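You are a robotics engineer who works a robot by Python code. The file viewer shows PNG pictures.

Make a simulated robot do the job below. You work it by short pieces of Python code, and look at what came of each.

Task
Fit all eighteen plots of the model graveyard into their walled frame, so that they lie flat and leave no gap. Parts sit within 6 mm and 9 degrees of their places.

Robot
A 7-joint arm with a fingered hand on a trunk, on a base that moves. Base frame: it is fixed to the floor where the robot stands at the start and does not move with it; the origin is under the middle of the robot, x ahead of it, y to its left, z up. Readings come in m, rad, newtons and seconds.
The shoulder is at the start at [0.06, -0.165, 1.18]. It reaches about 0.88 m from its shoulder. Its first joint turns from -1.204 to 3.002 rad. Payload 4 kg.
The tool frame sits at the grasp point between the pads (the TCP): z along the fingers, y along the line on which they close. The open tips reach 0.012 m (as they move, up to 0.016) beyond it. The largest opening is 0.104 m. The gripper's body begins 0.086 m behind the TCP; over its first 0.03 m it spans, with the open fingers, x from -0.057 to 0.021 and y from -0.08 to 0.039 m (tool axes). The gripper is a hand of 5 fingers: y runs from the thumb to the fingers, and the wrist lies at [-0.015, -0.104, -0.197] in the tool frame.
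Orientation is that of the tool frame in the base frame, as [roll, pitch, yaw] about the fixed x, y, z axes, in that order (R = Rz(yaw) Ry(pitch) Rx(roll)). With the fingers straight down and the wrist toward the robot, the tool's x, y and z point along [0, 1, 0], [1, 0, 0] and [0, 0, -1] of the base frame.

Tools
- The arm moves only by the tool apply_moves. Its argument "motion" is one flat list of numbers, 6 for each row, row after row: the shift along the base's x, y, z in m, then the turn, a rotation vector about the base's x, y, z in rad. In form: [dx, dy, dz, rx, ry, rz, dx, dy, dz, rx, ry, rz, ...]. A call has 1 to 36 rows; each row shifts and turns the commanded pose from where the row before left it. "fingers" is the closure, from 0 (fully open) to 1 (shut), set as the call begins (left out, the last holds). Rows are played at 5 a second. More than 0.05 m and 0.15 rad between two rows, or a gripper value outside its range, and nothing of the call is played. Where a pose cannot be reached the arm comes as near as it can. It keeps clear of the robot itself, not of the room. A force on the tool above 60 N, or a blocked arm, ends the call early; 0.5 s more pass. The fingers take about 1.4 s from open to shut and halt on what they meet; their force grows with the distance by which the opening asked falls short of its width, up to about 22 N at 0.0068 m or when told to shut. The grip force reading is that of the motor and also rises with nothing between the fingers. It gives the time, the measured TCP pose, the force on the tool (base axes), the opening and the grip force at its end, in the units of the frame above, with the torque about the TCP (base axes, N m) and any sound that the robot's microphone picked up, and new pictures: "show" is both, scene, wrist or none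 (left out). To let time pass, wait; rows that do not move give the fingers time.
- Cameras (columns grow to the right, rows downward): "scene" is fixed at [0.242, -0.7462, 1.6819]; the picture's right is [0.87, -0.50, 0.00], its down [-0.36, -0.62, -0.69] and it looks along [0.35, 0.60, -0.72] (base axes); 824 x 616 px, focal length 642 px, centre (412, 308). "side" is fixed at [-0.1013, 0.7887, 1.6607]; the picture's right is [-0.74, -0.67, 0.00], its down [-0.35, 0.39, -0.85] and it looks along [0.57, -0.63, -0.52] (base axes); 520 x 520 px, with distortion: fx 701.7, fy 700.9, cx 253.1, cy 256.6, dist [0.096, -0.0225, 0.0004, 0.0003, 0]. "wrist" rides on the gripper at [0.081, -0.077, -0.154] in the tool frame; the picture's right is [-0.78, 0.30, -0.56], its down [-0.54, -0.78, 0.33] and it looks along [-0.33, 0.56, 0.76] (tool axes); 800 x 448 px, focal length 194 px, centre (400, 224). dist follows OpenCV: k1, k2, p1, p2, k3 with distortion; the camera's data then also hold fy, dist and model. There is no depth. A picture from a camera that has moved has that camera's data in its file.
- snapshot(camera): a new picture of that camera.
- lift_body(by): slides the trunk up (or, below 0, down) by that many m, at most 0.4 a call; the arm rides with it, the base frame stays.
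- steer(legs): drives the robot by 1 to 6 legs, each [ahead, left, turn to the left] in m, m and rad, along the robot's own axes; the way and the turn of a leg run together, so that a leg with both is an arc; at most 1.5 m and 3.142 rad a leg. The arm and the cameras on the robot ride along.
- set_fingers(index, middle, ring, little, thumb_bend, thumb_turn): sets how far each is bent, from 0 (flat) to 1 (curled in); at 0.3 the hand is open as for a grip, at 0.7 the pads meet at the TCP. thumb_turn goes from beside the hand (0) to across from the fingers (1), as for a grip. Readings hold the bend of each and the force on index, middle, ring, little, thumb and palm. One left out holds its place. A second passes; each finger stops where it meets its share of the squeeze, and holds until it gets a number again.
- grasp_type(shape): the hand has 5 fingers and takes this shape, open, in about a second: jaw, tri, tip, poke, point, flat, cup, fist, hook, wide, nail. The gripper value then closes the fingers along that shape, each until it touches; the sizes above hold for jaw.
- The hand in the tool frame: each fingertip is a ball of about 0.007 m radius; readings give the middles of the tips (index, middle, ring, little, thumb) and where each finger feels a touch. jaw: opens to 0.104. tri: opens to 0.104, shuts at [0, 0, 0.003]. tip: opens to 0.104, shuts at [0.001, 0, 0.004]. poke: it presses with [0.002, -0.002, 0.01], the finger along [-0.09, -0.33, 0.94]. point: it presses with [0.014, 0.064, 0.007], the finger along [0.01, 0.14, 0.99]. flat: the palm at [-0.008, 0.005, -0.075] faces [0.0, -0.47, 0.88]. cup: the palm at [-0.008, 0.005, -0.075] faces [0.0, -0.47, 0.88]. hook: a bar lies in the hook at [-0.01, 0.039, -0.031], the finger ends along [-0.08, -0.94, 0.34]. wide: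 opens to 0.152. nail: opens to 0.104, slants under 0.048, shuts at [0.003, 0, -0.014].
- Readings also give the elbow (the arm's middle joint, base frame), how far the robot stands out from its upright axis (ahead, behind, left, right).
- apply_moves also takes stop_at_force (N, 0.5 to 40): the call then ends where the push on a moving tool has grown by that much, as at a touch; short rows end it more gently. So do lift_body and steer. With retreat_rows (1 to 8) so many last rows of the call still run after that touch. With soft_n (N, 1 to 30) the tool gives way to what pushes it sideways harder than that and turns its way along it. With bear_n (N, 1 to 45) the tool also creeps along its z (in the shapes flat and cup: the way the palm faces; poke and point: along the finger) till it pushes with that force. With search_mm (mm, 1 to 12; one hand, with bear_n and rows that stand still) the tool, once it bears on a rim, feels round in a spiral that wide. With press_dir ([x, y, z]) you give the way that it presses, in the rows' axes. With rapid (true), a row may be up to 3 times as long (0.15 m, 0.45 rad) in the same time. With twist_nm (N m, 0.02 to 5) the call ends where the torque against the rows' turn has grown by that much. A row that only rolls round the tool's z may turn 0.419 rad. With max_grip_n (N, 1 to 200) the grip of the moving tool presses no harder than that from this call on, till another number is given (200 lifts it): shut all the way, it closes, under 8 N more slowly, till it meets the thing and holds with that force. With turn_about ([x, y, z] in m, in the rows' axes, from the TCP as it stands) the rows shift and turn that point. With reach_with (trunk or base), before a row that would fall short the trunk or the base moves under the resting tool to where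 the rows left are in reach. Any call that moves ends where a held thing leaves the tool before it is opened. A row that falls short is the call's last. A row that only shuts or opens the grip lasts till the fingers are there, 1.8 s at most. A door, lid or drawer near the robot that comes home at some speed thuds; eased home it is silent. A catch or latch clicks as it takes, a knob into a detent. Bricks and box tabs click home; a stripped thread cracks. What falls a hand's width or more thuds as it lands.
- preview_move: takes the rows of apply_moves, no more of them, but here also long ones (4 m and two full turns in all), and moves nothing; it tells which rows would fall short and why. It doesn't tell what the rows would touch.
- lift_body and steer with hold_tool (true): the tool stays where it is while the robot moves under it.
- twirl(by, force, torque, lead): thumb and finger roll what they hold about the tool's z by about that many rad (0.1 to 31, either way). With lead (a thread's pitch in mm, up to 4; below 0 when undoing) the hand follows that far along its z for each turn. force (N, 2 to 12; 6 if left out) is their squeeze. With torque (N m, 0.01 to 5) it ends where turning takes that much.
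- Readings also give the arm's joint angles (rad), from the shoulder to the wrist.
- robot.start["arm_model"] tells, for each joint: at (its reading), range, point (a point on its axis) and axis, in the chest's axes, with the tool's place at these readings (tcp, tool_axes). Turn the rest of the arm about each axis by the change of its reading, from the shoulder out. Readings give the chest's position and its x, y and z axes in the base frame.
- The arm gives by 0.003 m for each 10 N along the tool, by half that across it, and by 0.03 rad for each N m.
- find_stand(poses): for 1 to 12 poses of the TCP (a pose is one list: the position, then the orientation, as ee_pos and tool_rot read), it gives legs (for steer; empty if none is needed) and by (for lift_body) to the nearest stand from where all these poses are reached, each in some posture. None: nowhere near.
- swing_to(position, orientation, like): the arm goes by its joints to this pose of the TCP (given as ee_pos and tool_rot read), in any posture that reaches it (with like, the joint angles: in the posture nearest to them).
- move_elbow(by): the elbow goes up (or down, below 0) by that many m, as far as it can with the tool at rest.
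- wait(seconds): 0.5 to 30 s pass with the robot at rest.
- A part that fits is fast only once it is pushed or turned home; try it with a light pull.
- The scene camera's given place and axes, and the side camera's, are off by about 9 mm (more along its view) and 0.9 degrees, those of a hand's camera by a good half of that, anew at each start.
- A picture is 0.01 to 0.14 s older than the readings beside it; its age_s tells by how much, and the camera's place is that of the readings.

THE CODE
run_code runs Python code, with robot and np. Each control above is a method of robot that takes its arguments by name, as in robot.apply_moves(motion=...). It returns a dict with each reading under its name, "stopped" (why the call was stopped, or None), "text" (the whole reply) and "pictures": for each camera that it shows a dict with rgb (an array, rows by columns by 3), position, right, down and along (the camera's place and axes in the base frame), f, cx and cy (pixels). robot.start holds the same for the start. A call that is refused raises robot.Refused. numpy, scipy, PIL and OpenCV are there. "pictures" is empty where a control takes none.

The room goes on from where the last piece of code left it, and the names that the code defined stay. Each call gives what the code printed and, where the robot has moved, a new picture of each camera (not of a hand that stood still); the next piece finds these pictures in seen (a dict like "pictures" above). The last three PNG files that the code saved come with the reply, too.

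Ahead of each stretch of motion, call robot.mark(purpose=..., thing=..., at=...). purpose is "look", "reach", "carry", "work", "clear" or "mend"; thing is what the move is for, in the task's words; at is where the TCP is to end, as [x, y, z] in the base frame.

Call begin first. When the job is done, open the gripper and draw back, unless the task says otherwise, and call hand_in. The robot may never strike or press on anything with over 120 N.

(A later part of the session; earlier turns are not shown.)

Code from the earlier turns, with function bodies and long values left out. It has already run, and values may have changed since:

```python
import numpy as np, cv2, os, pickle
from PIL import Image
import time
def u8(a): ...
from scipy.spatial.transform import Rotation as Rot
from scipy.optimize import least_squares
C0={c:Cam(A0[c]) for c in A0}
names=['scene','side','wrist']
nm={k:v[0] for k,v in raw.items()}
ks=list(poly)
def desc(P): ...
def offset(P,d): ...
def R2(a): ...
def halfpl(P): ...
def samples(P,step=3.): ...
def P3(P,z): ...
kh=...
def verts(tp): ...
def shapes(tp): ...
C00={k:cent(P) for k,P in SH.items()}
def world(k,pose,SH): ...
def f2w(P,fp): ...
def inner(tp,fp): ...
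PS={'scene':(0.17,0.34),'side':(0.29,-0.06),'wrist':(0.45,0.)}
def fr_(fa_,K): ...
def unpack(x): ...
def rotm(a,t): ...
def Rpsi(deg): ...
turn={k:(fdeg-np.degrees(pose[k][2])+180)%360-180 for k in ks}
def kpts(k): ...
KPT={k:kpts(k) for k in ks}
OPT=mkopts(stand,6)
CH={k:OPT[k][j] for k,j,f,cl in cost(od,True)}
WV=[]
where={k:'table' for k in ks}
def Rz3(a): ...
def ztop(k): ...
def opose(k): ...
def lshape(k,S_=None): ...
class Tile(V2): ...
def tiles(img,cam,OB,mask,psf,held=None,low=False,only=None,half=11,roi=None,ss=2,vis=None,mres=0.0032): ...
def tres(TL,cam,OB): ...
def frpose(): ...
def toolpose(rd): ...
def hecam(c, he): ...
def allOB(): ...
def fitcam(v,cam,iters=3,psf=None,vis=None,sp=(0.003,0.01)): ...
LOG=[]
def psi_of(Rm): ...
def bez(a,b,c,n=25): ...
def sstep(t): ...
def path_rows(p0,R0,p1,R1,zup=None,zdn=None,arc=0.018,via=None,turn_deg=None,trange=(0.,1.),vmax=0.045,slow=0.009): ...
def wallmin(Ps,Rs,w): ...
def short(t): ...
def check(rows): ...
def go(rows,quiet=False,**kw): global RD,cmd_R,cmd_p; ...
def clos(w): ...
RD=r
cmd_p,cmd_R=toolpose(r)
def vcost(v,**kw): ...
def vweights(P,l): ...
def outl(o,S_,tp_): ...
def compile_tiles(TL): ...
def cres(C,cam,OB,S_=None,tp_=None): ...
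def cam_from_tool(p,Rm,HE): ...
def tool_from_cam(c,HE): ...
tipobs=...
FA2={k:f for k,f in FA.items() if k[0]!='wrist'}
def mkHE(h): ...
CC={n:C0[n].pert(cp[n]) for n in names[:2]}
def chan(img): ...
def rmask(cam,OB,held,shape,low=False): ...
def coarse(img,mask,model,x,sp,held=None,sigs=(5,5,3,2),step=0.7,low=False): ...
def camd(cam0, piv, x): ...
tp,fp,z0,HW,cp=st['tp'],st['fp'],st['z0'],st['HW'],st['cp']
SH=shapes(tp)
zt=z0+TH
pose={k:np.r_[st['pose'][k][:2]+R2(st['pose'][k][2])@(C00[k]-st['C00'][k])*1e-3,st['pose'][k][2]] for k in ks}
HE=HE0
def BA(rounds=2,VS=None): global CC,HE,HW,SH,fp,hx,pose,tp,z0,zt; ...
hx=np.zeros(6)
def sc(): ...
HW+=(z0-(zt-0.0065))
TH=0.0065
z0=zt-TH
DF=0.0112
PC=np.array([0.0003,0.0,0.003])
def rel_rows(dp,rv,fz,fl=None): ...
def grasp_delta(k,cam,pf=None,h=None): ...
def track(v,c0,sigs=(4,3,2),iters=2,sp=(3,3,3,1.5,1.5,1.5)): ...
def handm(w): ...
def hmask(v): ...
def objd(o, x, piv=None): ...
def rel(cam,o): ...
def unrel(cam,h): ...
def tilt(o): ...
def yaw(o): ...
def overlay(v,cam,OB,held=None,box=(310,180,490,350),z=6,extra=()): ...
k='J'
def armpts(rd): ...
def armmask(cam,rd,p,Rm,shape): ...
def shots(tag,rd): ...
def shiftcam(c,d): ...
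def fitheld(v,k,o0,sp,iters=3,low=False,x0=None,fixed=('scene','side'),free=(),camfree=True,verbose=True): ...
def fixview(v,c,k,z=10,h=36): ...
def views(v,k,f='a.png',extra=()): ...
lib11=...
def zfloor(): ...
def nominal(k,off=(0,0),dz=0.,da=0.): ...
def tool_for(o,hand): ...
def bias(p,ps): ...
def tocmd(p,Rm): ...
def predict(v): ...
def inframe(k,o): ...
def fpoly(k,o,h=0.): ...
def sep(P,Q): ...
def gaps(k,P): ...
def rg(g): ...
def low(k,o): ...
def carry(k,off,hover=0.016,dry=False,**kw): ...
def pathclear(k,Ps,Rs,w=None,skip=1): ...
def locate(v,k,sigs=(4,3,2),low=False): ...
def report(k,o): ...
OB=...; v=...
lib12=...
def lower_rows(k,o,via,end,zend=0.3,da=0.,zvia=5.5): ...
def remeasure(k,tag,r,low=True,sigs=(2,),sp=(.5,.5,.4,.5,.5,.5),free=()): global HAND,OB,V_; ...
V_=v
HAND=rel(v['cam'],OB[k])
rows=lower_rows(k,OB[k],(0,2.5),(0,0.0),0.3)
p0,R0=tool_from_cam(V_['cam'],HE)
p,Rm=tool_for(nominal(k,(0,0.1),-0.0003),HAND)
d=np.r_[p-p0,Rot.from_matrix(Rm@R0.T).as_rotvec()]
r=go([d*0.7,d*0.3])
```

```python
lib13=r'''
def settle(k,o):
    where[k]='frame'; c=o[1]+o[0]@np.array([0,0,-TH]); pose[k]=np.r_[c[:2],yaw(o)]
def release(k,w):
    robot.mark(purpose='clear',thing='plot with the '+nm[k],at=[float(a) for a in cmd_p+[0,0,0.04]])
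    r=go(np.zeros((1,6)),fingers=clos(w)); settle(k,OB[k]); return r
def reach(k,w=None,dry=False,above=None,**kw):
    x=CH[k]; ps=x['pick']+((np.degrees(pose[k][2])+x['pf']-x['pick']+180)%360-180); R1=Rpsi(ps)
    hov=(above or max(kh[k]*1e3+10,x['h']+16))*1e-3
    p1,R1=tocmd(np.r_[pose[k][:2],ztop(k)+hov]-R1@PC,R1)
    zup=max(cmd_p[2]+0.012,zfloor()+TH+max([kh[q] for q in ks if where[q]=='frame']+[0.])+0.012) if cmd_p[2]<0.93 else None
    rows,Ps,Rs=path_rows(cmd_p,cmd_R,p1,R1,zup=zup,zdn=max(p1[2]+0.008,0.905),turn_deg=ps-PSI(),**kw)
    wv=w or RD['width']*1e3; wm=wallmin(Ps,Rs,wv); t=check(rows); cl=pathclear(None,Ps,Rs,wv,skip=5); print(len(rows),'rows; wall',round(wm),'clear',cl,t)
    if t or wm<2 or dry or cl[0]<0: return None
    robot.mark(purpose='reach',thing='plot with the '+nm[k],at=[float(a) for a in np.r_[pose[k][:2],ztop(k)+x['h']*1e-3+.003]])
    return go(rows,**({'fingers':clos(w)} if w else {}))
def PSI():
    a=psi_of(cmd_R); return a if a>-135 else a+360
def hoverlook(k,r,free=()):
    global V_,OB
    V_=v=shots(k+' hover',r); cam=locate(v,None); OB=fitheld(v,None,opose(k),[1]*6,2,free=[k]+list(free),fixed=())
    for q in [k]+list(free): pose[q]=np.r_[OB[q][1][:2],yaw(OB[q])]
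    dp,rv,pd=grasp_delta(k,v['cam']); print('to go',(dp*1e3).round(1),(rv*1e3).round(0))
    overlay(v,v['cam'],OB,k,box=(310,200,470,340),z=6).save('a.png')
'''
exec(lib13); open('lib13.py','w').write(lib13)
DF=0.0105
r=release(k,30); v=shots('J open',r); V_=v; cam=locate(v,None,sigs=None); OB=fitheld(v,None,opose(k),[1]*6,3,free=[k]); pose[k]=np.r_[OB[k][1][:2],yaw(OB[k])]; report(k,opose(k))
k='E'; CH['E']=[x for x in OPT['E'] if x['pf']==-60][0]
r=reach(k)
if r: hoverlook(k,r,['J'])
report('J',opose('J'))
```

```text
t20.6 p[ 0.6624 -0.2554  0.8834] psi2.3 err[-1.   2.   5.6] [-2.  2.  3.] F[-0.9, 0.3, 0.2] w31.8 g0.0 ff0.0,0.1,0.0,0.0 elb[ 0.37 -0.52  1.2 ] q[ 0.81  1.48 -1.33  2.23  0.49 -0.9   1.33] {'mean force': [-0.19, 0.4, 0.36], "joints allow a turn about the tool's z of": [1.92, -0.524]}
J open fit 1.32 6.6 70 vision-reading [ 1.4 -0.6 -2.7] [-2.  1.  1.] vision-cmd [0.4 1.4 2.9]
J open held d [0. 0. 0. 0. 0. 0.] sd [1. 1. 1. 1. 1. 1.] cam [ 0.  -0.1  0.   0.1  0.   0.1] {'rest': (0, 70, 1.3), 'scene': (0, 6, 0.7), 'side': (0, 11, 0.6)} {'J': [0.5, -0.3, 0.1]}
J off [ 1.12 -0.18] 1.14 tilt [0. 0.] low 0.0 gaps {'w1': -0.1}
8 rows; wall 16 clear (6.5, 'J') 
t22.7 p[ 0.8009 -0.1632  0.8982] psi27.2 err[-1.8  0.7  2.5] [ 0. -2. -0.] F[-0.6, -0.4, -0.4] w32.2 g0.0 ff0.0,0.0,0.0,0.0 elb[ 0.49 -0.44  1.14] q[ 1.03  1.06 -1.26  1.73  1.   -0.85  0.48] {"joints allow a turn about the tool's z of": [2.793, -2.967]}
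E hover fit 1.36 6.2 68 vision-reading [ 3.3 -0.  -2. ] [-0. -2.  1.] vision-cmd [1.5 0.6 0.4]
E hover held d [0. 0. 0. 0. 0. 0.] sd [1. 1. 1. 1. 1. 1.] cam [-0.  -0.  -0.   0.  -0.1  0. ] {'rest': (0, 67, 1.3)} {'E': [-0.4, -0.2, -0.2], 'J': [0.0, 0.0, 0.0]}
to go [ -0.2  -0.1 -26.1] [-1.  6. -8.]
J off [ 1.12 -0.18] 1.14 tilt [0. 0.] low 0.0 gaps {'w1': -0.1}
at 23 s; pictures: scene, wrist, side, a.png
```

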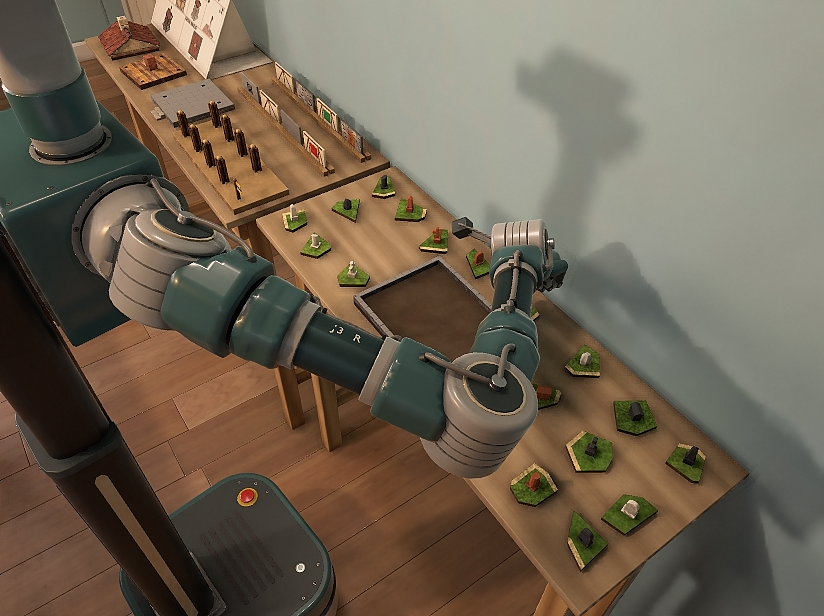

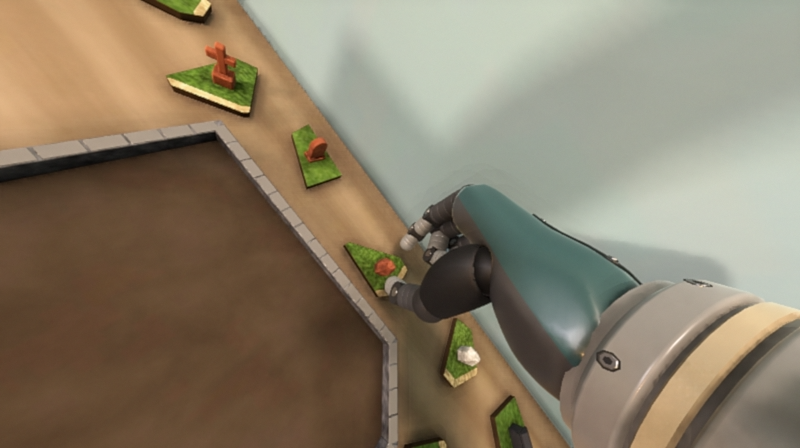

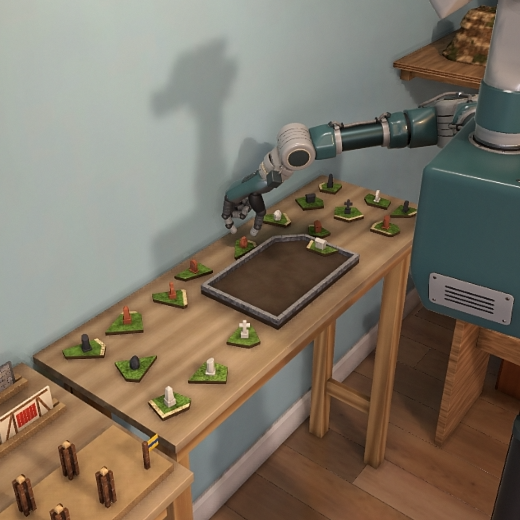

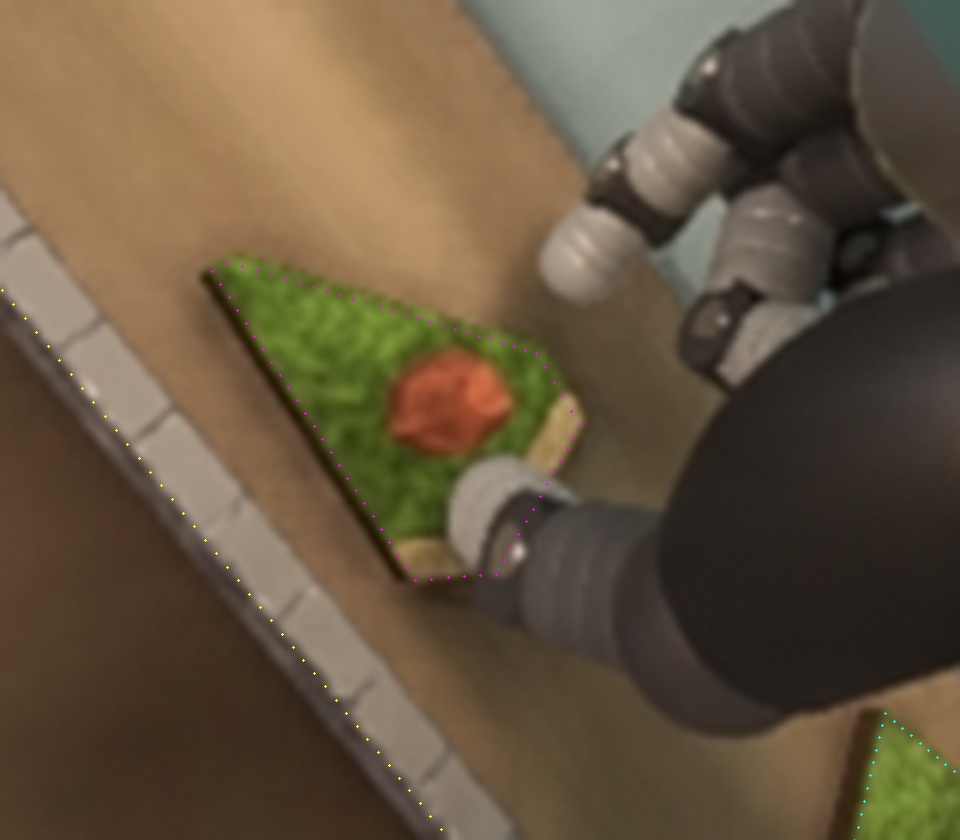

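```python
from scipy.sparse import lil_matrix
pose0={k:pose[k].copy() for k in ks}; pose0['J']=np.array([0.67891589,0.15804459,0.24110277])
for v in WV[:5]: v['OB']={k:(Rz3(pose0[k][2]),np.r_[pose0[k][:2],zt]) for k in ks}
lib14=r'''
def BA2(VS,rounds=1,sread=(0.0025,0.004)):
    """joint refinement of outlines, table poses and camera mounts from the plots still on the table and the frame"""
    global tp,fp,z0,HW,hx,SH,zt,HE,CC,pose0
    for rnd in range(rounds):
        t0=time.time(); CT=[]; wsave=dict(where)
        for v in VS:
            if 'CT' not in v or rnd:
                on={k for k,o in v['OB'].items() if np.linalg.norm(o[1][:2]-pose0[k][:2])<0.003 and not(v['rd']['grip_force']>2 and v['tag'][0]==k)}
                for k in v['OB']: where[k]='table' if k in on else 'frame'
                OBv={k:((Rz3(pose0[k][2]),np.r_[pose0[k][:2],z0+TH]) if k in on else o) for k,o in v['OB'].items()}
                v['CT']=compile_tiles([f for f in tiles(v['rgb'],v['cam'],OBv,hmask(v),PS['wrist'],half=8) if set(f['own'])<=on|{'fr'}])
            CT.append(v['CT'])
        where.update(wsave)
        x0=np.r_[tp,np.concatenate([pose0[k]*[1e3,1e3,50] for k in ks]),fp*[1e3,1e3,100],z0*1e3,HW*1e3,cp['scene']*1e3,cp['side']*1e3,hx,np.zeros(6*len(VS))]; n0=len(x0)-6*len(VS)
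        def R(x,det=False):
            tp_,po,fp_,z0_,hw,cp_=unpack(x[:n0]); S_=shapes(tp_); cs={n:C0[n].pert(cp_[n]) for n in names[:2]}; r={}; H=mkHE(x[n0-6:n0])
            for (n,k),f in FA2.items():
                r[n+k]=fr_(f,cs[n].proj(P3(inner(tp_,fp_),z0_+hw) if k=='fr' else P3(world(k,po[k],S_),z0_+TH)))
            OB={k:(rotm([0,0,1],po[k][2]),np.r_[po[k][:2],z0_+TH]) for k in ks}; OB['fr']=(rotm([0,0,1],fp_[2]),np.r_[fp_[:2],z0_+hw]); tl=[]
            for i,(v,C) in enumerate(zip(VS,CT)):
                c=v['cam'].pert(x[n0+6*i:n0+6*i+6]*1e-3); r['v%d'%i]=cres(C,c,OB,S_,tp_)*0.6
                p,Rm=tool_from_cam(c,H); p_,R_=toolpose(v['rd']); r['t%d'%i]=np.r_[(p-p_)/sread[0],Rot.from_matrix(Rm@R_.T).as_rotvec()/sread[1]]; tl.append((p,Rm,c))
            r['tips']=np.concatenate([((tl[i][2] if n=='wrist' else cs[n]).proj(tl[i][0]+tl[i][1]@P)-uv)/s for i,n,P,uv,s in tipobs])
            r['pr']=np.concatenate([cp_[n]/(np.r_[[.0055]*3,[.009]*3]) for n in names[:2]]+[x[n0-6:n0]/np.r_[3,3,3,5,5,5],(x[:60]-x0[:60])/2.,[(tp_[4]-tp_[5])/0.3]])
            return r if det else np.concatenate(list(r.values()))
        d0=R(x0,True); idx={}; a=0
        for n,r in d0.items(): idx[n]=slice(a,a+len(r)); a+=len(r)
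        def Jac(x):
            r0=R(x); J=np.zeros((len(r0),len(x)))
            for j in range(n0): e=np.zeros(len(x)); e[j]=1e-3; J[:,j]=(R(x+e)-r0)/1e-3
            for j in range(6):
                e=np.zeros(len(x)); e[n0+j::6]=1e-3; d=(R(x+e)-r0)/1e-3
                for i in range(len(VS)):
                    for n in ['v%d'%i,'t%d'%i]+(['tips'] if i==3 else []): J[idx[n],n0+6*i+j]=d[idx[n]]
            return J
        o=least_squares(R,x0,Jac,loss='soft_l1',f_scale=1.5,max_nfev=7); tpo=tp; fpo=fp.copy(); z0o=z0; So=SH
        tp,pose0,fp,z0,HW,cp_=unpack(o.x[:n0]); cp['scene'],cp['side']=cp_['scene'],cp_['side']; hx=o.x[n0-6:n0]; det=R(o.x,True)
        mv=lambda p:R2(fp[2]-fpo[2])@(p-fpo[:2])+fp[:2]
        for k in ks:
            pose[k]=pose0[k].copy() if where[k]=='table' else np.r_[mv(pose[k][:2]),pose[k][2]+fp[2]-fpo[2]]
        Rd=Rz3(fp[2]-fpo[2]); m3=lambda p:np.r_[mv(p[:2]),p[2]+z0-z0o]
        for v in WV:
            if 'OB' in v: v['OB']={k:(Rd@a,m3(b)) for k,(a,b) in v['OB'].items()}
            if 'cam' in v and not any(v is u for u in VS): c=v['cam'].copy(); c.pos=m3(c.pos); c.R=c.R@Rd.T; v['cam']=c
        for i,v in enumerate(VS): v['cam']=v['cam'].pert(o.x[n0+6*i:n0+6*i+6]*1e-3)
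        SH=shapes(tp); zt=z0+TH; HE=mkHE(hx); print(rnd,round(o.cost),len(o.fun),tp[:6].round(2),fp,round(z0,4),round(HW,5),hx.round(2),'shape change',{k:round(float(np.abs(SH[k]-So[k]).max()),1) for k in ks},round(time.time()-t0))
    CC={n:C0[n].pert(cp[n]) for n in names[:2]}
    for i,v in enumerate(VS): print(v['tag'],round(float(np.sqrt(np.mean(det['v%d'%i]**2))),2),(det['t%d'%i]*np.repeat(sread,3)*1e3).round(1))
    print(det['tips'].round(1))
'''
exec(lib14); open('lib14.py','w').write(lib14)
print([v['tag'] for v in WV])
BA2([v for v in WV if v['tag'] in('start','stand','stand2','J hover','J down','J over','J open','E hover') and not (v['tag']=='J down' and v['rd']['grip_force']>2)],2)
```

```text
['start', 'stand', 'stand2', 'J hover', 'J down', 'J shut', 'J over', 'J down', 'J set', 'J open', 'E hover']
0 370 1696 [171.92 272.99  45.71  45.98   0.61   0.79] [ 0.5685655  -0.00379419  0.07922962] 0.8526 0.02161 [ 0.82  5.07  3.64 -6.28  2.28  6.76] shape change {'A': 0.9, 'B': 0.7, 'C': 0.6, 'D': 0.4, 'E': 0.9, 'F': 0.3, 'G': 0.5, 'H': 0.9, 'I': 0.7, 'J': 0.8, 'K': 0.5, 'L': 0.4, 'M': 0.5, 'N': 0.7, 'O': 0.9, 'P': 0.9, 'Q': 0.7, 'R': 0.1} 33
1 383 1699 [171.65 272.46  45.62  45.86   0.6    0.8 ] [ 0.56837628 -0.00382488  0.07912693] 0.8533 0.02161 [ 0.98  4.92  3.48 -6.18  2.26  6.7 ] shape change {'A': 0.6, 'B': 0.5, 'C': 0.5, 'D': 0.3, 'E': 0.6, 'F': 0.2, 'G': 0.4, 'H': 0.6, 'I': 0.5, 'J': 0.6, 'K': 0.3, 'L': 0.2, 'M': 0.3, 'N': 0.4, 'O': 0.6, 'P': 0.6, 'Q': 0.5, 'R': 0.1} 30
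start 0.45 [-2.6 -1.4  1.5  0.3  0.2 -1.1]
stand 0.5 [-0.7 -0.7  1.3 -0.   1.5  1.6]
stand2 0.55 [-0.2 -1.   1.4 -0.6  2.1  1.5]
J hover 0.51 [-0.3  1.7 -0.7 -1.1 -1.3 -0.3]
J down 0.54 [ 0.2  2.4 -0.9 -1.1  1.4 -1.1]
J over 0.63 [-0.2 -1.  -0.3  0.3  0.1  0.4]
J open 0.65 [ 0.4 -1.1 -1.3 -0.   0.4  0.8]
E hover 0.56 [ 2.1 -0.4 -0.7  0.  -1.8  0.9]
[ 0.1  0.1  0.1 -0.2  0.1  1.1 -0.8 -0.2]
at 23 s; pictures: none, as the robot has not moved
```

```python
lib15=r'''
def descend(k,w=None,koff=(0,0)):
    global V_,OB
    dp,rv,pd=grasp_delta(k,V_['cam']); dp=dp+np.r_[np.array(koff)*1e-3,0]
    r=go(rel_rows(dp,rv,[.27,.36,.26,.11],[.7,.3,0,0]),**({'fingers':clos(w)} if w else {}))
    V_=v=shots(k+' down',r); cam=locate(v,None,sigs=(2,)); v['OB']=OB=allOB(); v['cs']=CC
    dp,rv,pd=grasp_delta(k,cam); dp=dp+np.r_[np.array(koff)*1e-3,0]; e=tool_from_cam(cam,HE)[1].T@dp*1e3; print('left to go, tool axes',e.round(1),(rv*1e3).round(0)); return e
def pinch(k,f=8):
    global V_,OB,HAND
    r=go(np.zeros((1,6)),fingers=1.0,max_grip_n=f); o0=opose(k); where[k]='hand'; u=V_
    V_=v=shots(k+' shut',r); HAND=rel(u['cam'],o0); v['cam']=u['cam']
    x0=coarse(v['rgb'],hmask(v),lambda x:(u['cam'],dict(allOB(),**{k:objd(o0,np.r_[x[:2],0,0,0,x[2]])})),np.zeros(3),np.array([2,2,3.]),held=k,sigs=(2.5,2),low=True)
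    OB=fitheld(v,k,o0,[2,2,0.8,1.5,1.5,3],4,x0=np.r_[x0[:2],0,0,0,x0[2]],low=True); HAND=rel(v['cam'],OB[k])
    print('tilt',tilt(OB[k]).round(1),'lowest corner over table',round((P3(lshape(k),-TH)@OB[k][0].T+OB[k][1])[:,2].min()*1e3-z0*1e3,2)); views(v,k); return r
'''
exec(lib15); open('lib15.py','w').write(lib15)
CH['E']['h']=10.
e=descend(k)
if abs(e[0])<1.6 and abs(e[1])<2.5 and abs(e[2])<2.2: r=pinch(k)
else: views(V_,k)
```

```text
t23.8 p[ 0.8012 -0.162   0.875 ] psi27.2 err[-2.4  1.   4. ] [-5. -3.  1.] F[-0.1, 0.1, 0.3] w32.2 g0.1 ff0.0,0.0,0.0,0.1 elb[ 0.49 -0.44  1.13] q[ 1.    1.04 -1.27  1.7   0.96 -0.82  0.49] {"joints allow a turn about the tool's z of": [2.793, -2.793]}
E down fit 1.03 6.3 62 vision-reading [ 1.6  0.6 -0.6] [-0. -1. -1.] vision-cmd [-0.7  1.7  3.3]
left to go, tool axes [-1.7  0.2  1.6] [5. 1. 1.]
at 24 s; pictures: scene, wrist, side, a.png
```

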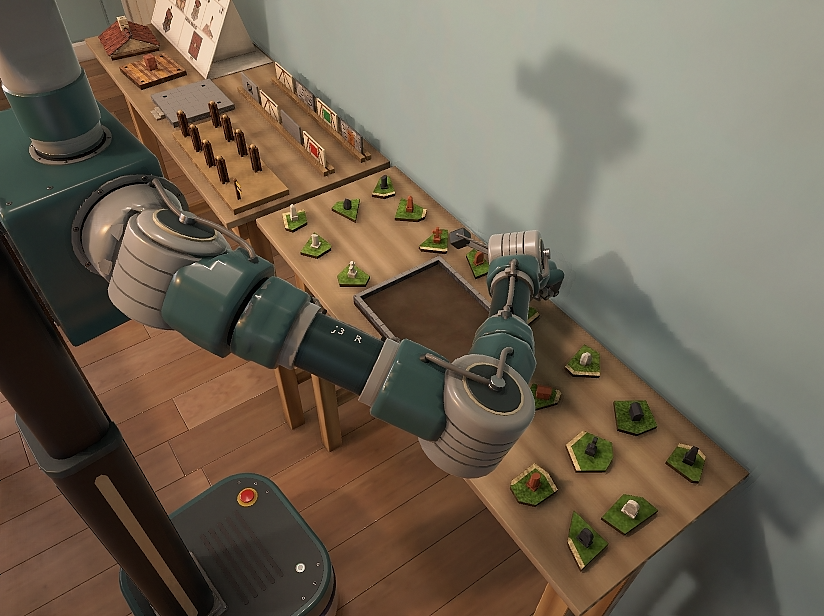

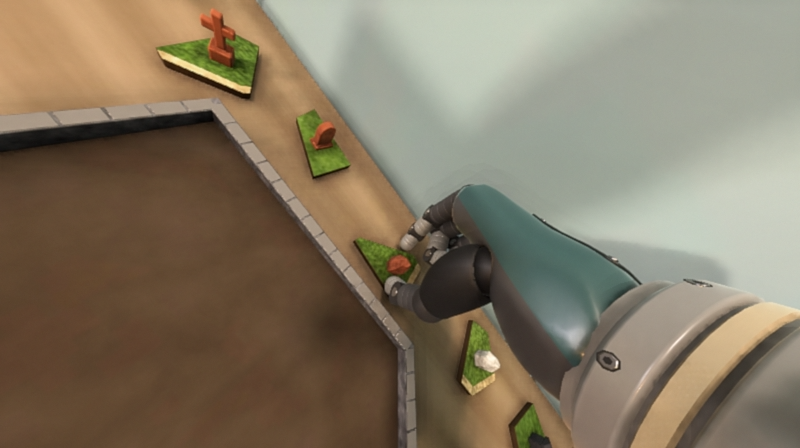

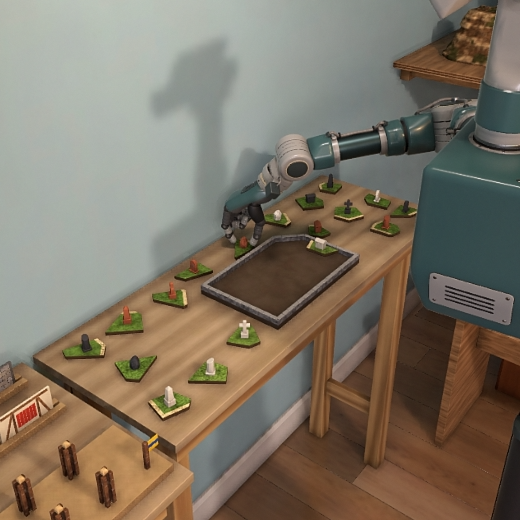

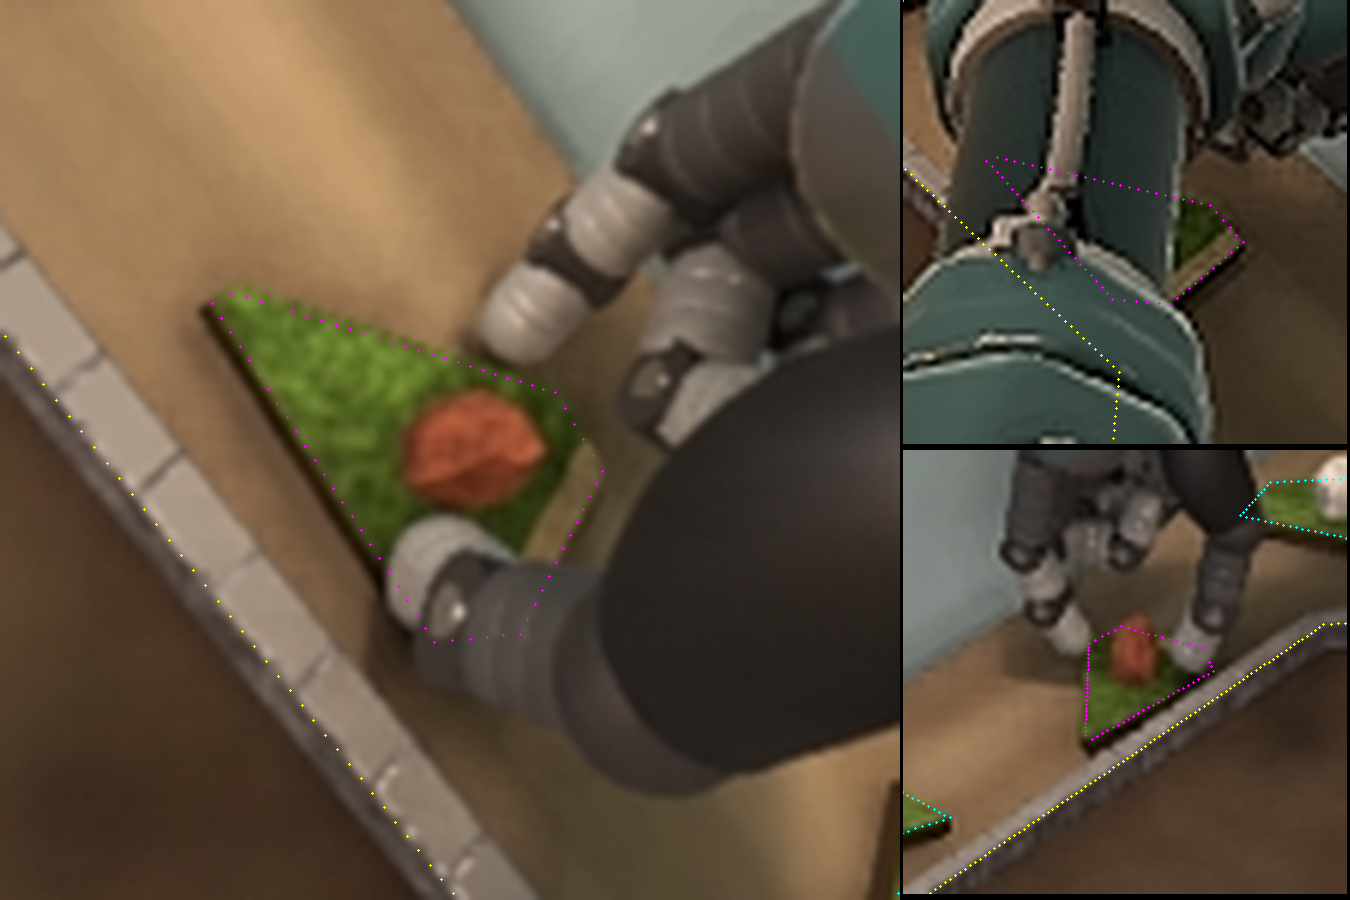

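```python
def pinch(k,f=7.5,koff=(0,0),fix=True):
    global V_,OB,HAND
    u=V_; dp,rv,pd=grasp_delta(k,u['cam']); dp=dp+np.r_[np.array(koff)*1e-3,0]
    rows=np.array([np.r_[dp,rv],np.zeros(6),np.zeros(6),np.zeros(6)]) if fix else np.zeros((1,6))
    r=go(rows,fingers=1.0,max_grip_n=f); o0=opose(k); where[k]='hand'
    if r['grip_force']<f*0.7: r=go(np.zeros((1,6)),fingers=1.0)
    V_=v=shots(k+' shut',r); c0=predict(v); HAND=rel(c0,o0); cam=locate(v,k,sigs=None,low=True)
    x0=coarse(v['rgb'],hmask(v),lambda x:(cam,dict(allOB(),**{k:objd(o0,np.r_[x[:2],0,0,0,x[2]])})),np.zeros(3),np.array([2,2,3.]),held=k,sigs=(2.5,2),low=True)
    OB=fitheld(v,k,o0,[2,2,0.8,1.5,1.5,3],4,x0=np.r_[x0[:2],0,0,0,x0[2]],low=True); HAND=rel(v['cam'],OB[k])
    print('tilt',tilt(OB[k]).round(1),'lowest corner over table',round((P3(lshape(k),-TH)@OB[k][0].T+OB[k][1])[:,2].min()*1e3-z0*1e3,2)); views(v,k); return r
r=pinch(k)
```

```text
t25.1 p[ 0.8033 -0.1629  0.8739] psi27.5 err[-1.3  1.6  4.4] [ 1. -0.  4.] F[0.5, -0.1, -0.4] w11.1 g6.5 ff1.8,0.1,0.1,1.4 elb[ 0.49 -0.44  1.13] q[ 0.99  1.04 -1.27  1.69  0.98 -0.81  0.48] {'mean force': [-0.02, -0.01, 0.07], 'touch': [[0.0009, 0.006, 0.0053], None, None, None, [-0.0003, -0.0098, 0.0029]], "joints allow a turn about the tool's z of": [2.793, -2.793]}
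E shut fit 1.14 8.1 55 vision-reading [ 0.7  0.1 -1.1] [-3. -0. -4.] vision-cmd [-0.6  1.7  3.3]
E shut held d [-0.05  0.48  0.36 -0.61 -0.49  0.01] sd [0.33 0.21 0.47 0.47 0.4  0.23] cam [-0.1 -0.2 -0.2 -0.  -0.2 -0. ] {'held': (10, 10, 1.4), 'rest': (0, 56, 1.1), 'side': (4, 8, 0.4)} {}
tilt [-0.9  1.2] lowest corner over table -0.86
at 25 s; pictures: scene, wrist, side, a.png
```

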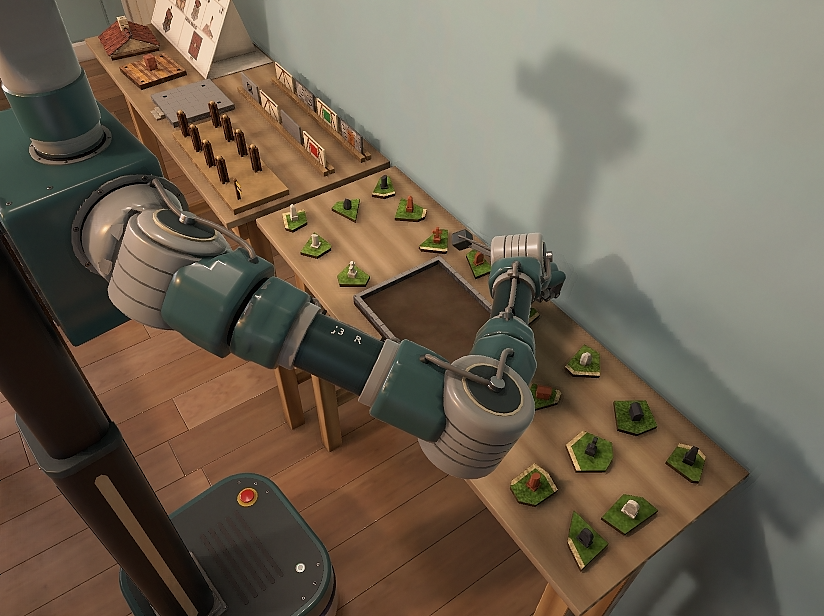

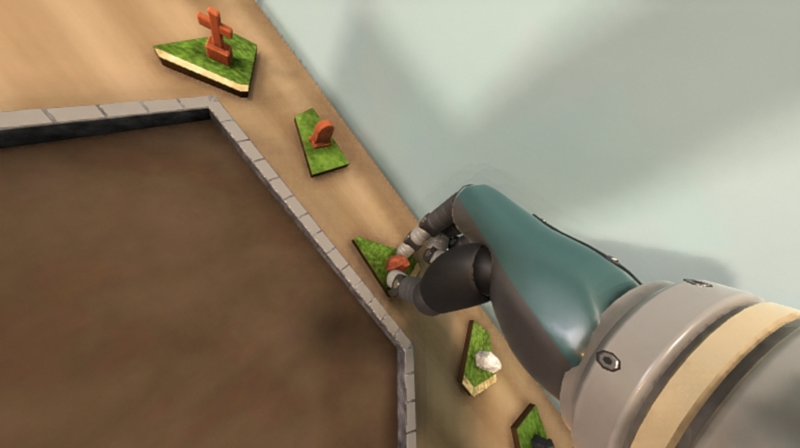

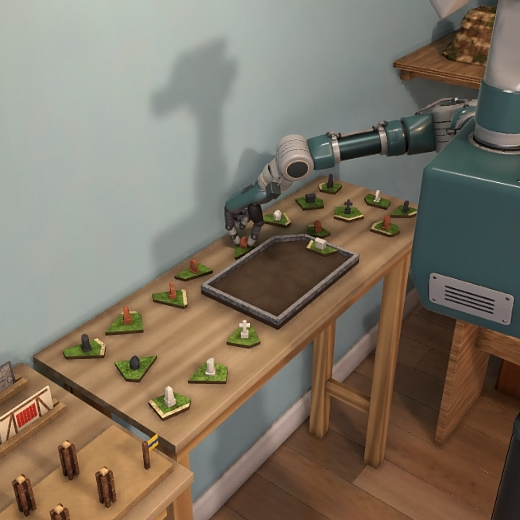

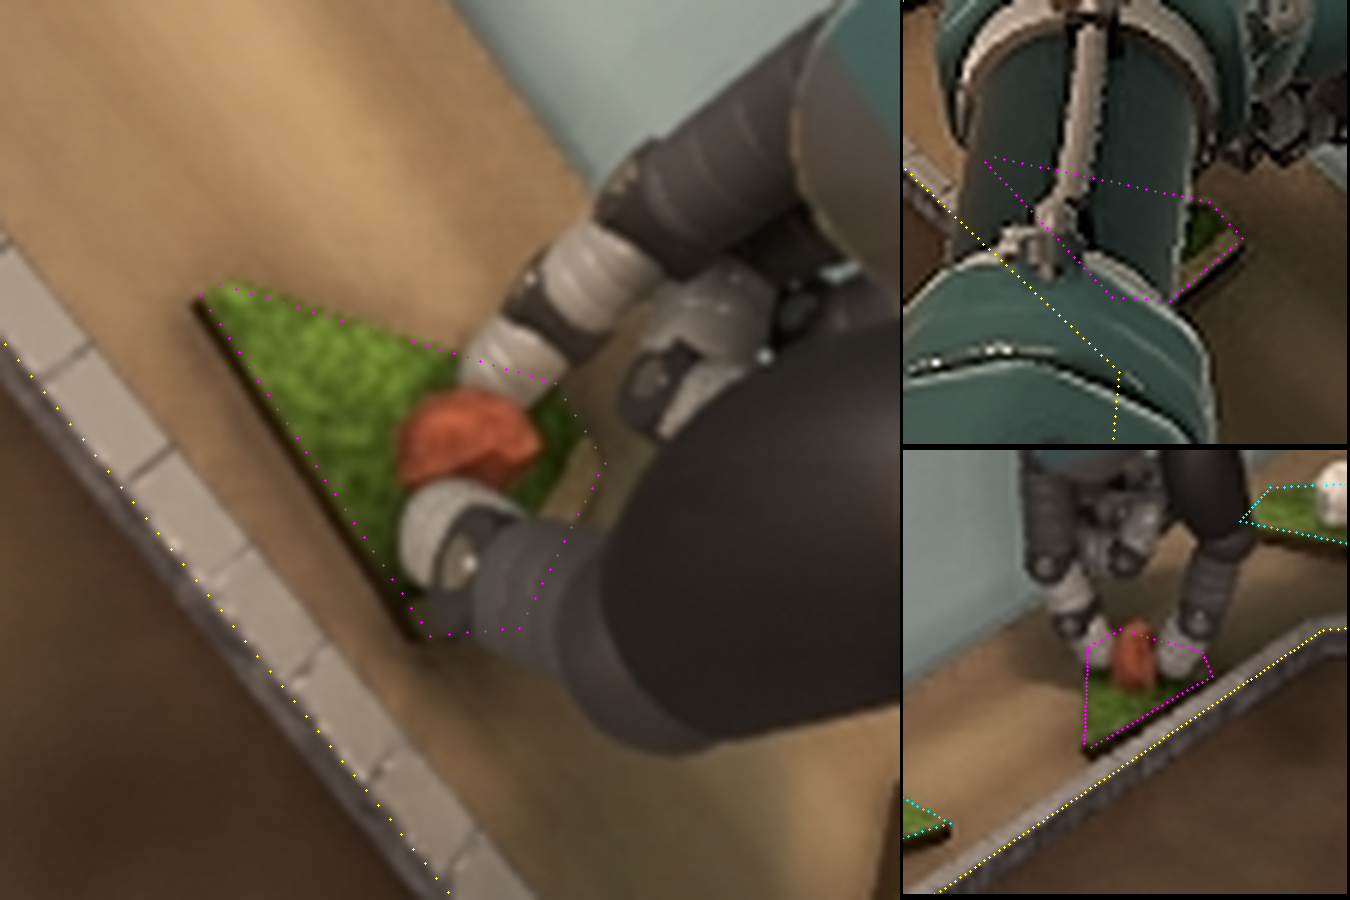

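```python
def edgefit(k,VS):
    """per-edge outward offsets (mm) of plot k on the table, from close views"""
    S0=SH[k].copy(); w0=where[k]; where[k]='table'; Cs=[]
    for v in VS:
        OBv=dict(v['OB']); OBv[k]=opose(k); Cs.append((compile_tiles([f for f in tiles(v['rgb'],v['cam'],OBv,hmask(v),PS['wrist'],half=5,only=[k]) if f['own']==[k]]),v['cam'],OBv))
    where[k]=w0
    def R(x):
        S_=dict(SH); S_[k]=offset(S0,x); return np.concatenate([cres(C,c,O,S_,tp) for C,c,O in Cs]+[x/1.])
    o=least_squares(R,np.zeros(len(S0))); return np.round(o.x,2),np.sqrt(np.diag(np.linalg.inv(o.jac.T@o.jac))).round(2),desc(S0)[0].round(0)
print(edgefit('E',[v for v in WV if v['tag'] in('E hover','E down')]))
for q in 'CDF': print(q,edgefit(q,[v for v in WV if v['tag'] in('E hover','E down')]))
for q in 'INO': print(q,edgefit(q,[v for v in WV[3:5]]))
def bestoff(k,lim,cap=3.,da=0.):
    best=None; P0=(SH[k]-C00[k])@R2(da).T+C00[k]
    for dx in np.arange(-lim,lim+.01,0.25):
        for dy in np.arange(-lim,lim+.01,0.25):
            if np.hypot(dx,dy)<=lim:
                s=min(min(gaps(k,P0+[dx,dy]).values(),default=9),cap)-0.02*np.hypot(dx,dy)
                if best is None or s>best[0]: best=(s,(float(dx),float(dy)))
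    return best[1],rg(gaps(k,P0+best[1]))
print(rg(gaps('E',SH['E'])),bestoff('E',1.5),bestoff('E',5))
```

```text
(array([0.68, 0.32, 0.26, 0.21, 0.05, 0.1 ]), array([0.2 , 0.16, 0.14, 0.06, 0.22, 0.19]), array([17., 64.,  4., 63., 17., 34.]))
C (array([ 0.03, -0.01, -0.05,  0.15,  0.16, -0.21]), array([0.09, 0.04, 0.07, 0.04, 0.06, 0.04]), array([18., 66.,  9., 46.,  5., 63.]))
D (array([ 0.06, -0.14,  0.07, -0.21]), array([0.05, 0.09, 0.07, 0.04]), array([43., 68., 26., 62.]))
F (array([-0.08,  0.1 , -0.03,  0.03,  0.85]), array([0.21, 0.07, 0.07, 0.07, 0.42]), array([30., 63., 19., 43., 47.]))
I (array([ 0.02,  0.08, -0.09,  0.13]), array([0.07, 0.07, 0.07, 0.03]), array([72., 48., 23., 65.]))
N (array([0.01, 0.  , 0.03, 0.02, 0.03]), array([0.02, 0.01, 0.03, 0.02, 0.02]), array([46., 46., 17., 36., 42.]))
O (array([ 0.04,  0.22, -0.02, -0.02,  0.11]), array([0.03, 0.05, 0.06, 0.07, 0.03]), array([63., 35., 34.,  9., 52.]))
{'w1': 0.8, 'w2': 0.8, 'w3': 0.8, 'J': -0.2} ((0.25, 1.25), {'w1': 2.0, 'w2': 1.5, 'w3': 0.5, 'J': 0.4}) ((-0.25, 4.75), {'w1': 5.5, 'w2': 4.3, 'w3': 1.0, 'J': 1.1})
at 25 s; pictures: none, as the robot has not moved
```

```python
r=carry(k,(-0.5,4.75),hover=0.0145)
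if r:
    o=remeasure(k,'over',r,low=False,sigs=(4,3,2),sp=(.8,.8,.6,1,1,.8),free=['J']); report('J',OB['J']); views(V_,k)
```

```text
15 rows; wall 14 clear (17.1, 'J') 
t28.6 p[ 0.711 -0.232  0.9  ] psi-55.3 err[-3.6  1.6  1.5] [ 2. -0.  3.] F[0.5, -0.3, 0.1] w14.6 g7.7 ff6.3,0.1,0.0,6.3 elb[ 0.48 -0.44  1.12] q[ 0.93  1.03 -1.21  2.02  0.62 -1.82  2.05] {'touch': [[0.0006, 0.0052, 0.0036], None, None, None, [0.0004, -0.0086, 0.0018]], "joints allow a turn about the tool's z of": [1.047, -4.712]}
E over fit 1.06 5.9 39 vision-reading [ 1.  -1.1 -0.7] [ 0.  0. -2.] vision-cmd [-2.6  0.5  0.9]
E over held d [-0.21  0.57  0.27 -0.73 -1.02  0.13] sd [0.13 0.21 0.3  0.24 0.29 0.13] cam [-0.   0.  -0.1 -0.  -0.2  0. ] {'held': (9, 9, 1.9), 'rest': (0, 38, 1.2), 'scene': (0, 4, 0.2), 'side': (7, 13, 0.8)} {'J': [-0.4, -0.4, -0.1]}
E off [-3.34  6.99] 0.33 tilt [-2.   1.2] low 15.06 gaps {'w1': 7.5, 'w2': 7.7, 'w3': 4.0, 'J': -0.9}
J off [ 0.64 -0.5 ] 0.91 tilt [0. 0.] low 0.0 gaps {'w1': -0.3}
at 29 s; pictures: scene, wrist, side, a.png
```

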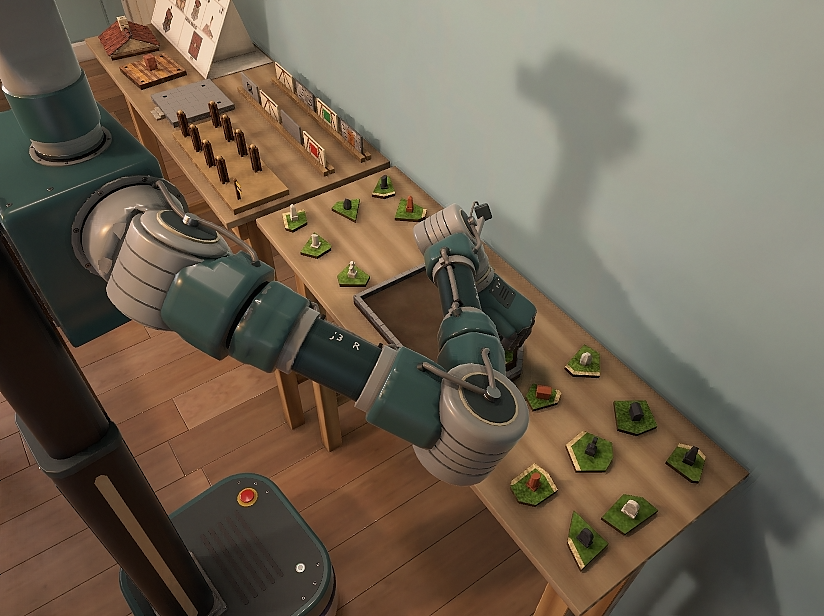

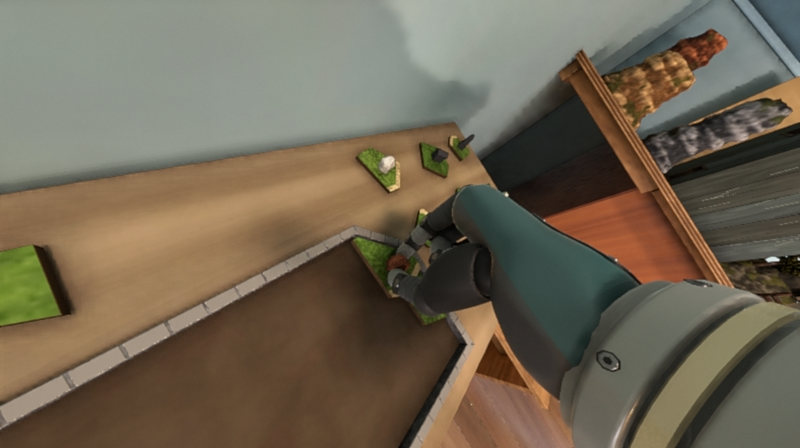

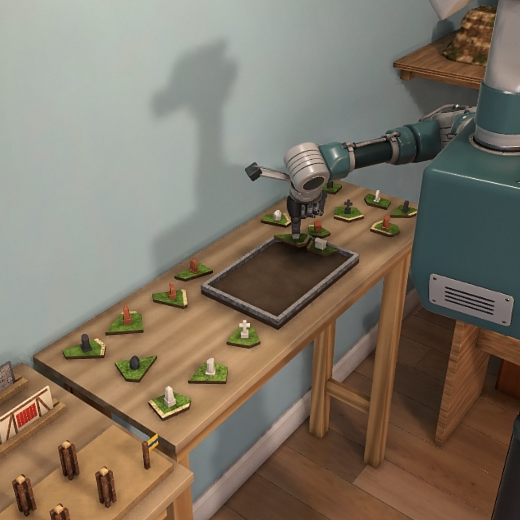

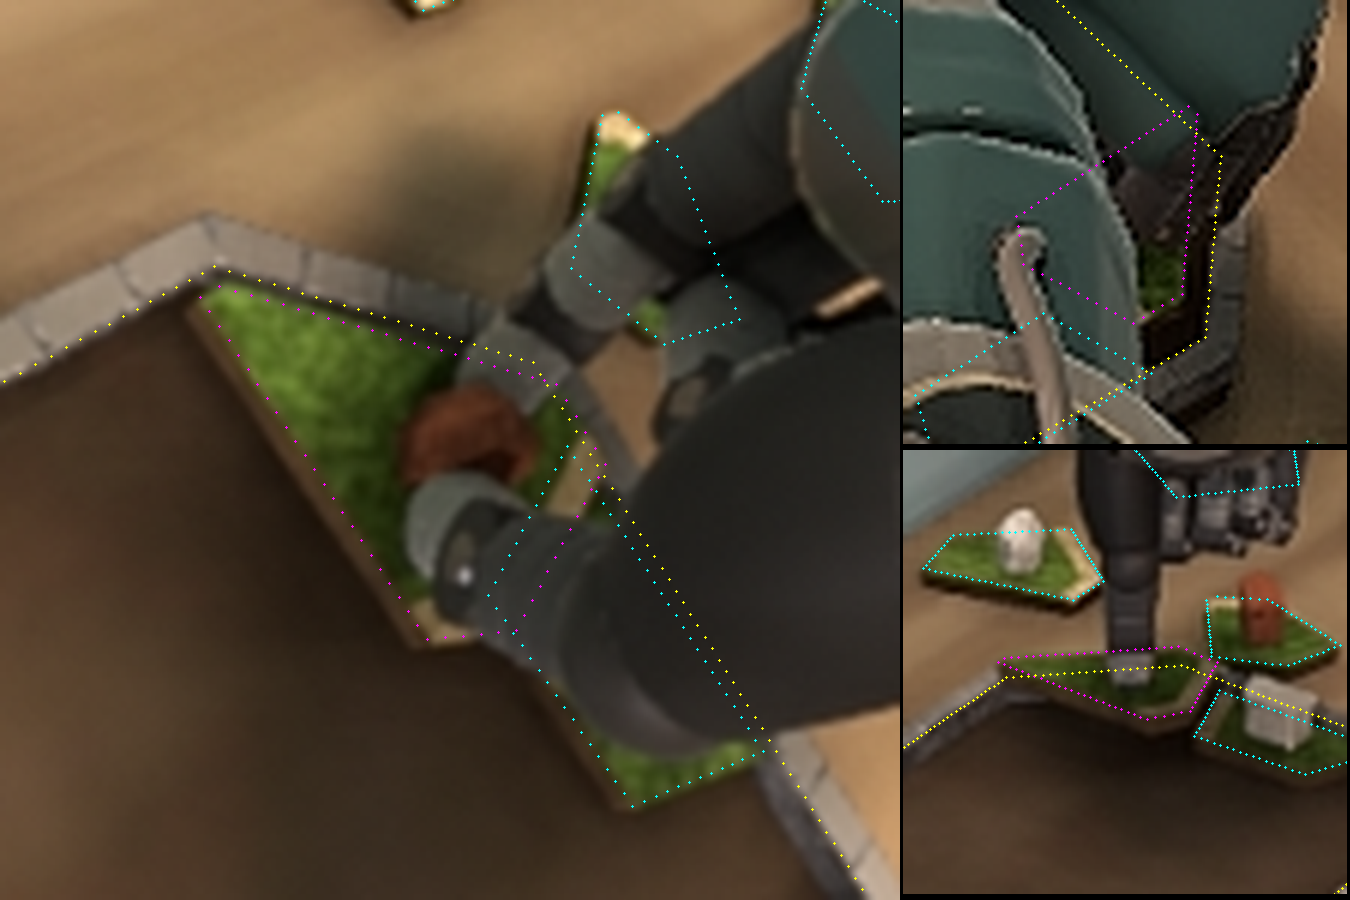

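```python
v=V_; o1=OB[k]
OBx=fitheld(v,k,o1,[3,3,3,3,3,3],4,free=['J']); report(k,OBx[k]); report('J',OBx['J'])
vis=v['rgb']*0.5; TL=tiles(v['rgb'],v['cam'],OBx,hmask(v),PS['wrist'],held=k,only=[k],half=7,vis=vis)
O2=dict(OBx,fr=frpose())
for f in TL: print(f['own'],f['u'].round(0),tres([f],v['cam'],O2).round(1),round(f['rms'],1))
Image.fromarray(u8(np.hstack([v['rgb'][215:320,335:440],vis[215:320,335:440]])*1.5)).resize((1890,945),Image.NEAREST).save('b.png'); views(v,k)
```

```text
E over held d [ 0.03  0.09  0.07 -0.21 -0.18  0.02] sd [0.13 0.23 0.36 0.26 0.31 0.14] cam [ 0. -0. -0.  0. -0.  0.] {'held': (9, 9, 1.9), 'rest': (0, 38, 1.0), 'scene': (0, 4, 0.2), 'side': (7, 13, 0.8)} {'J': [-0.4, -0.4, -0.1]}
E off [-3.3   7.08] 0.4 tilt [-2.3  1.6] low 14.86 gaps {'w1': 7.5, 'w2': 7.7, 'w3': 4.0, 'J': -0.8}
J off [ 0.65 -0.56] 0.95 tilt [0. 0.] low 0.0 gaps {'w1': -0.4}
['fr', 'J', 'E'] [418. 264.] [ 0.  -0.2 -0.1] 4.1
['fr', 'E'] [389. 247.] [3.8 1.9] 5.8
['fr', 'E'] [378. 243.] [0.1 2.4] 8.0
['fr', 'E'] [366. 240.] [-1.5  2.9] 7.9
['fr', 'E'] [354. 238.] [-1.2 -0.9 -0.  -2.6] 6.9
['fr', 'E'] [362. 254.] [-0.6] 5.7
['fr', 'E'] [370. 265.] [-2.3] 5.1
['fr', 'E'] [377. 276.] [-1.5] 3.8
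['fr', 'E'] [385. 288.] [3.6 0.2] 5.8
at 29 s; pictures: b.png, a.png
```

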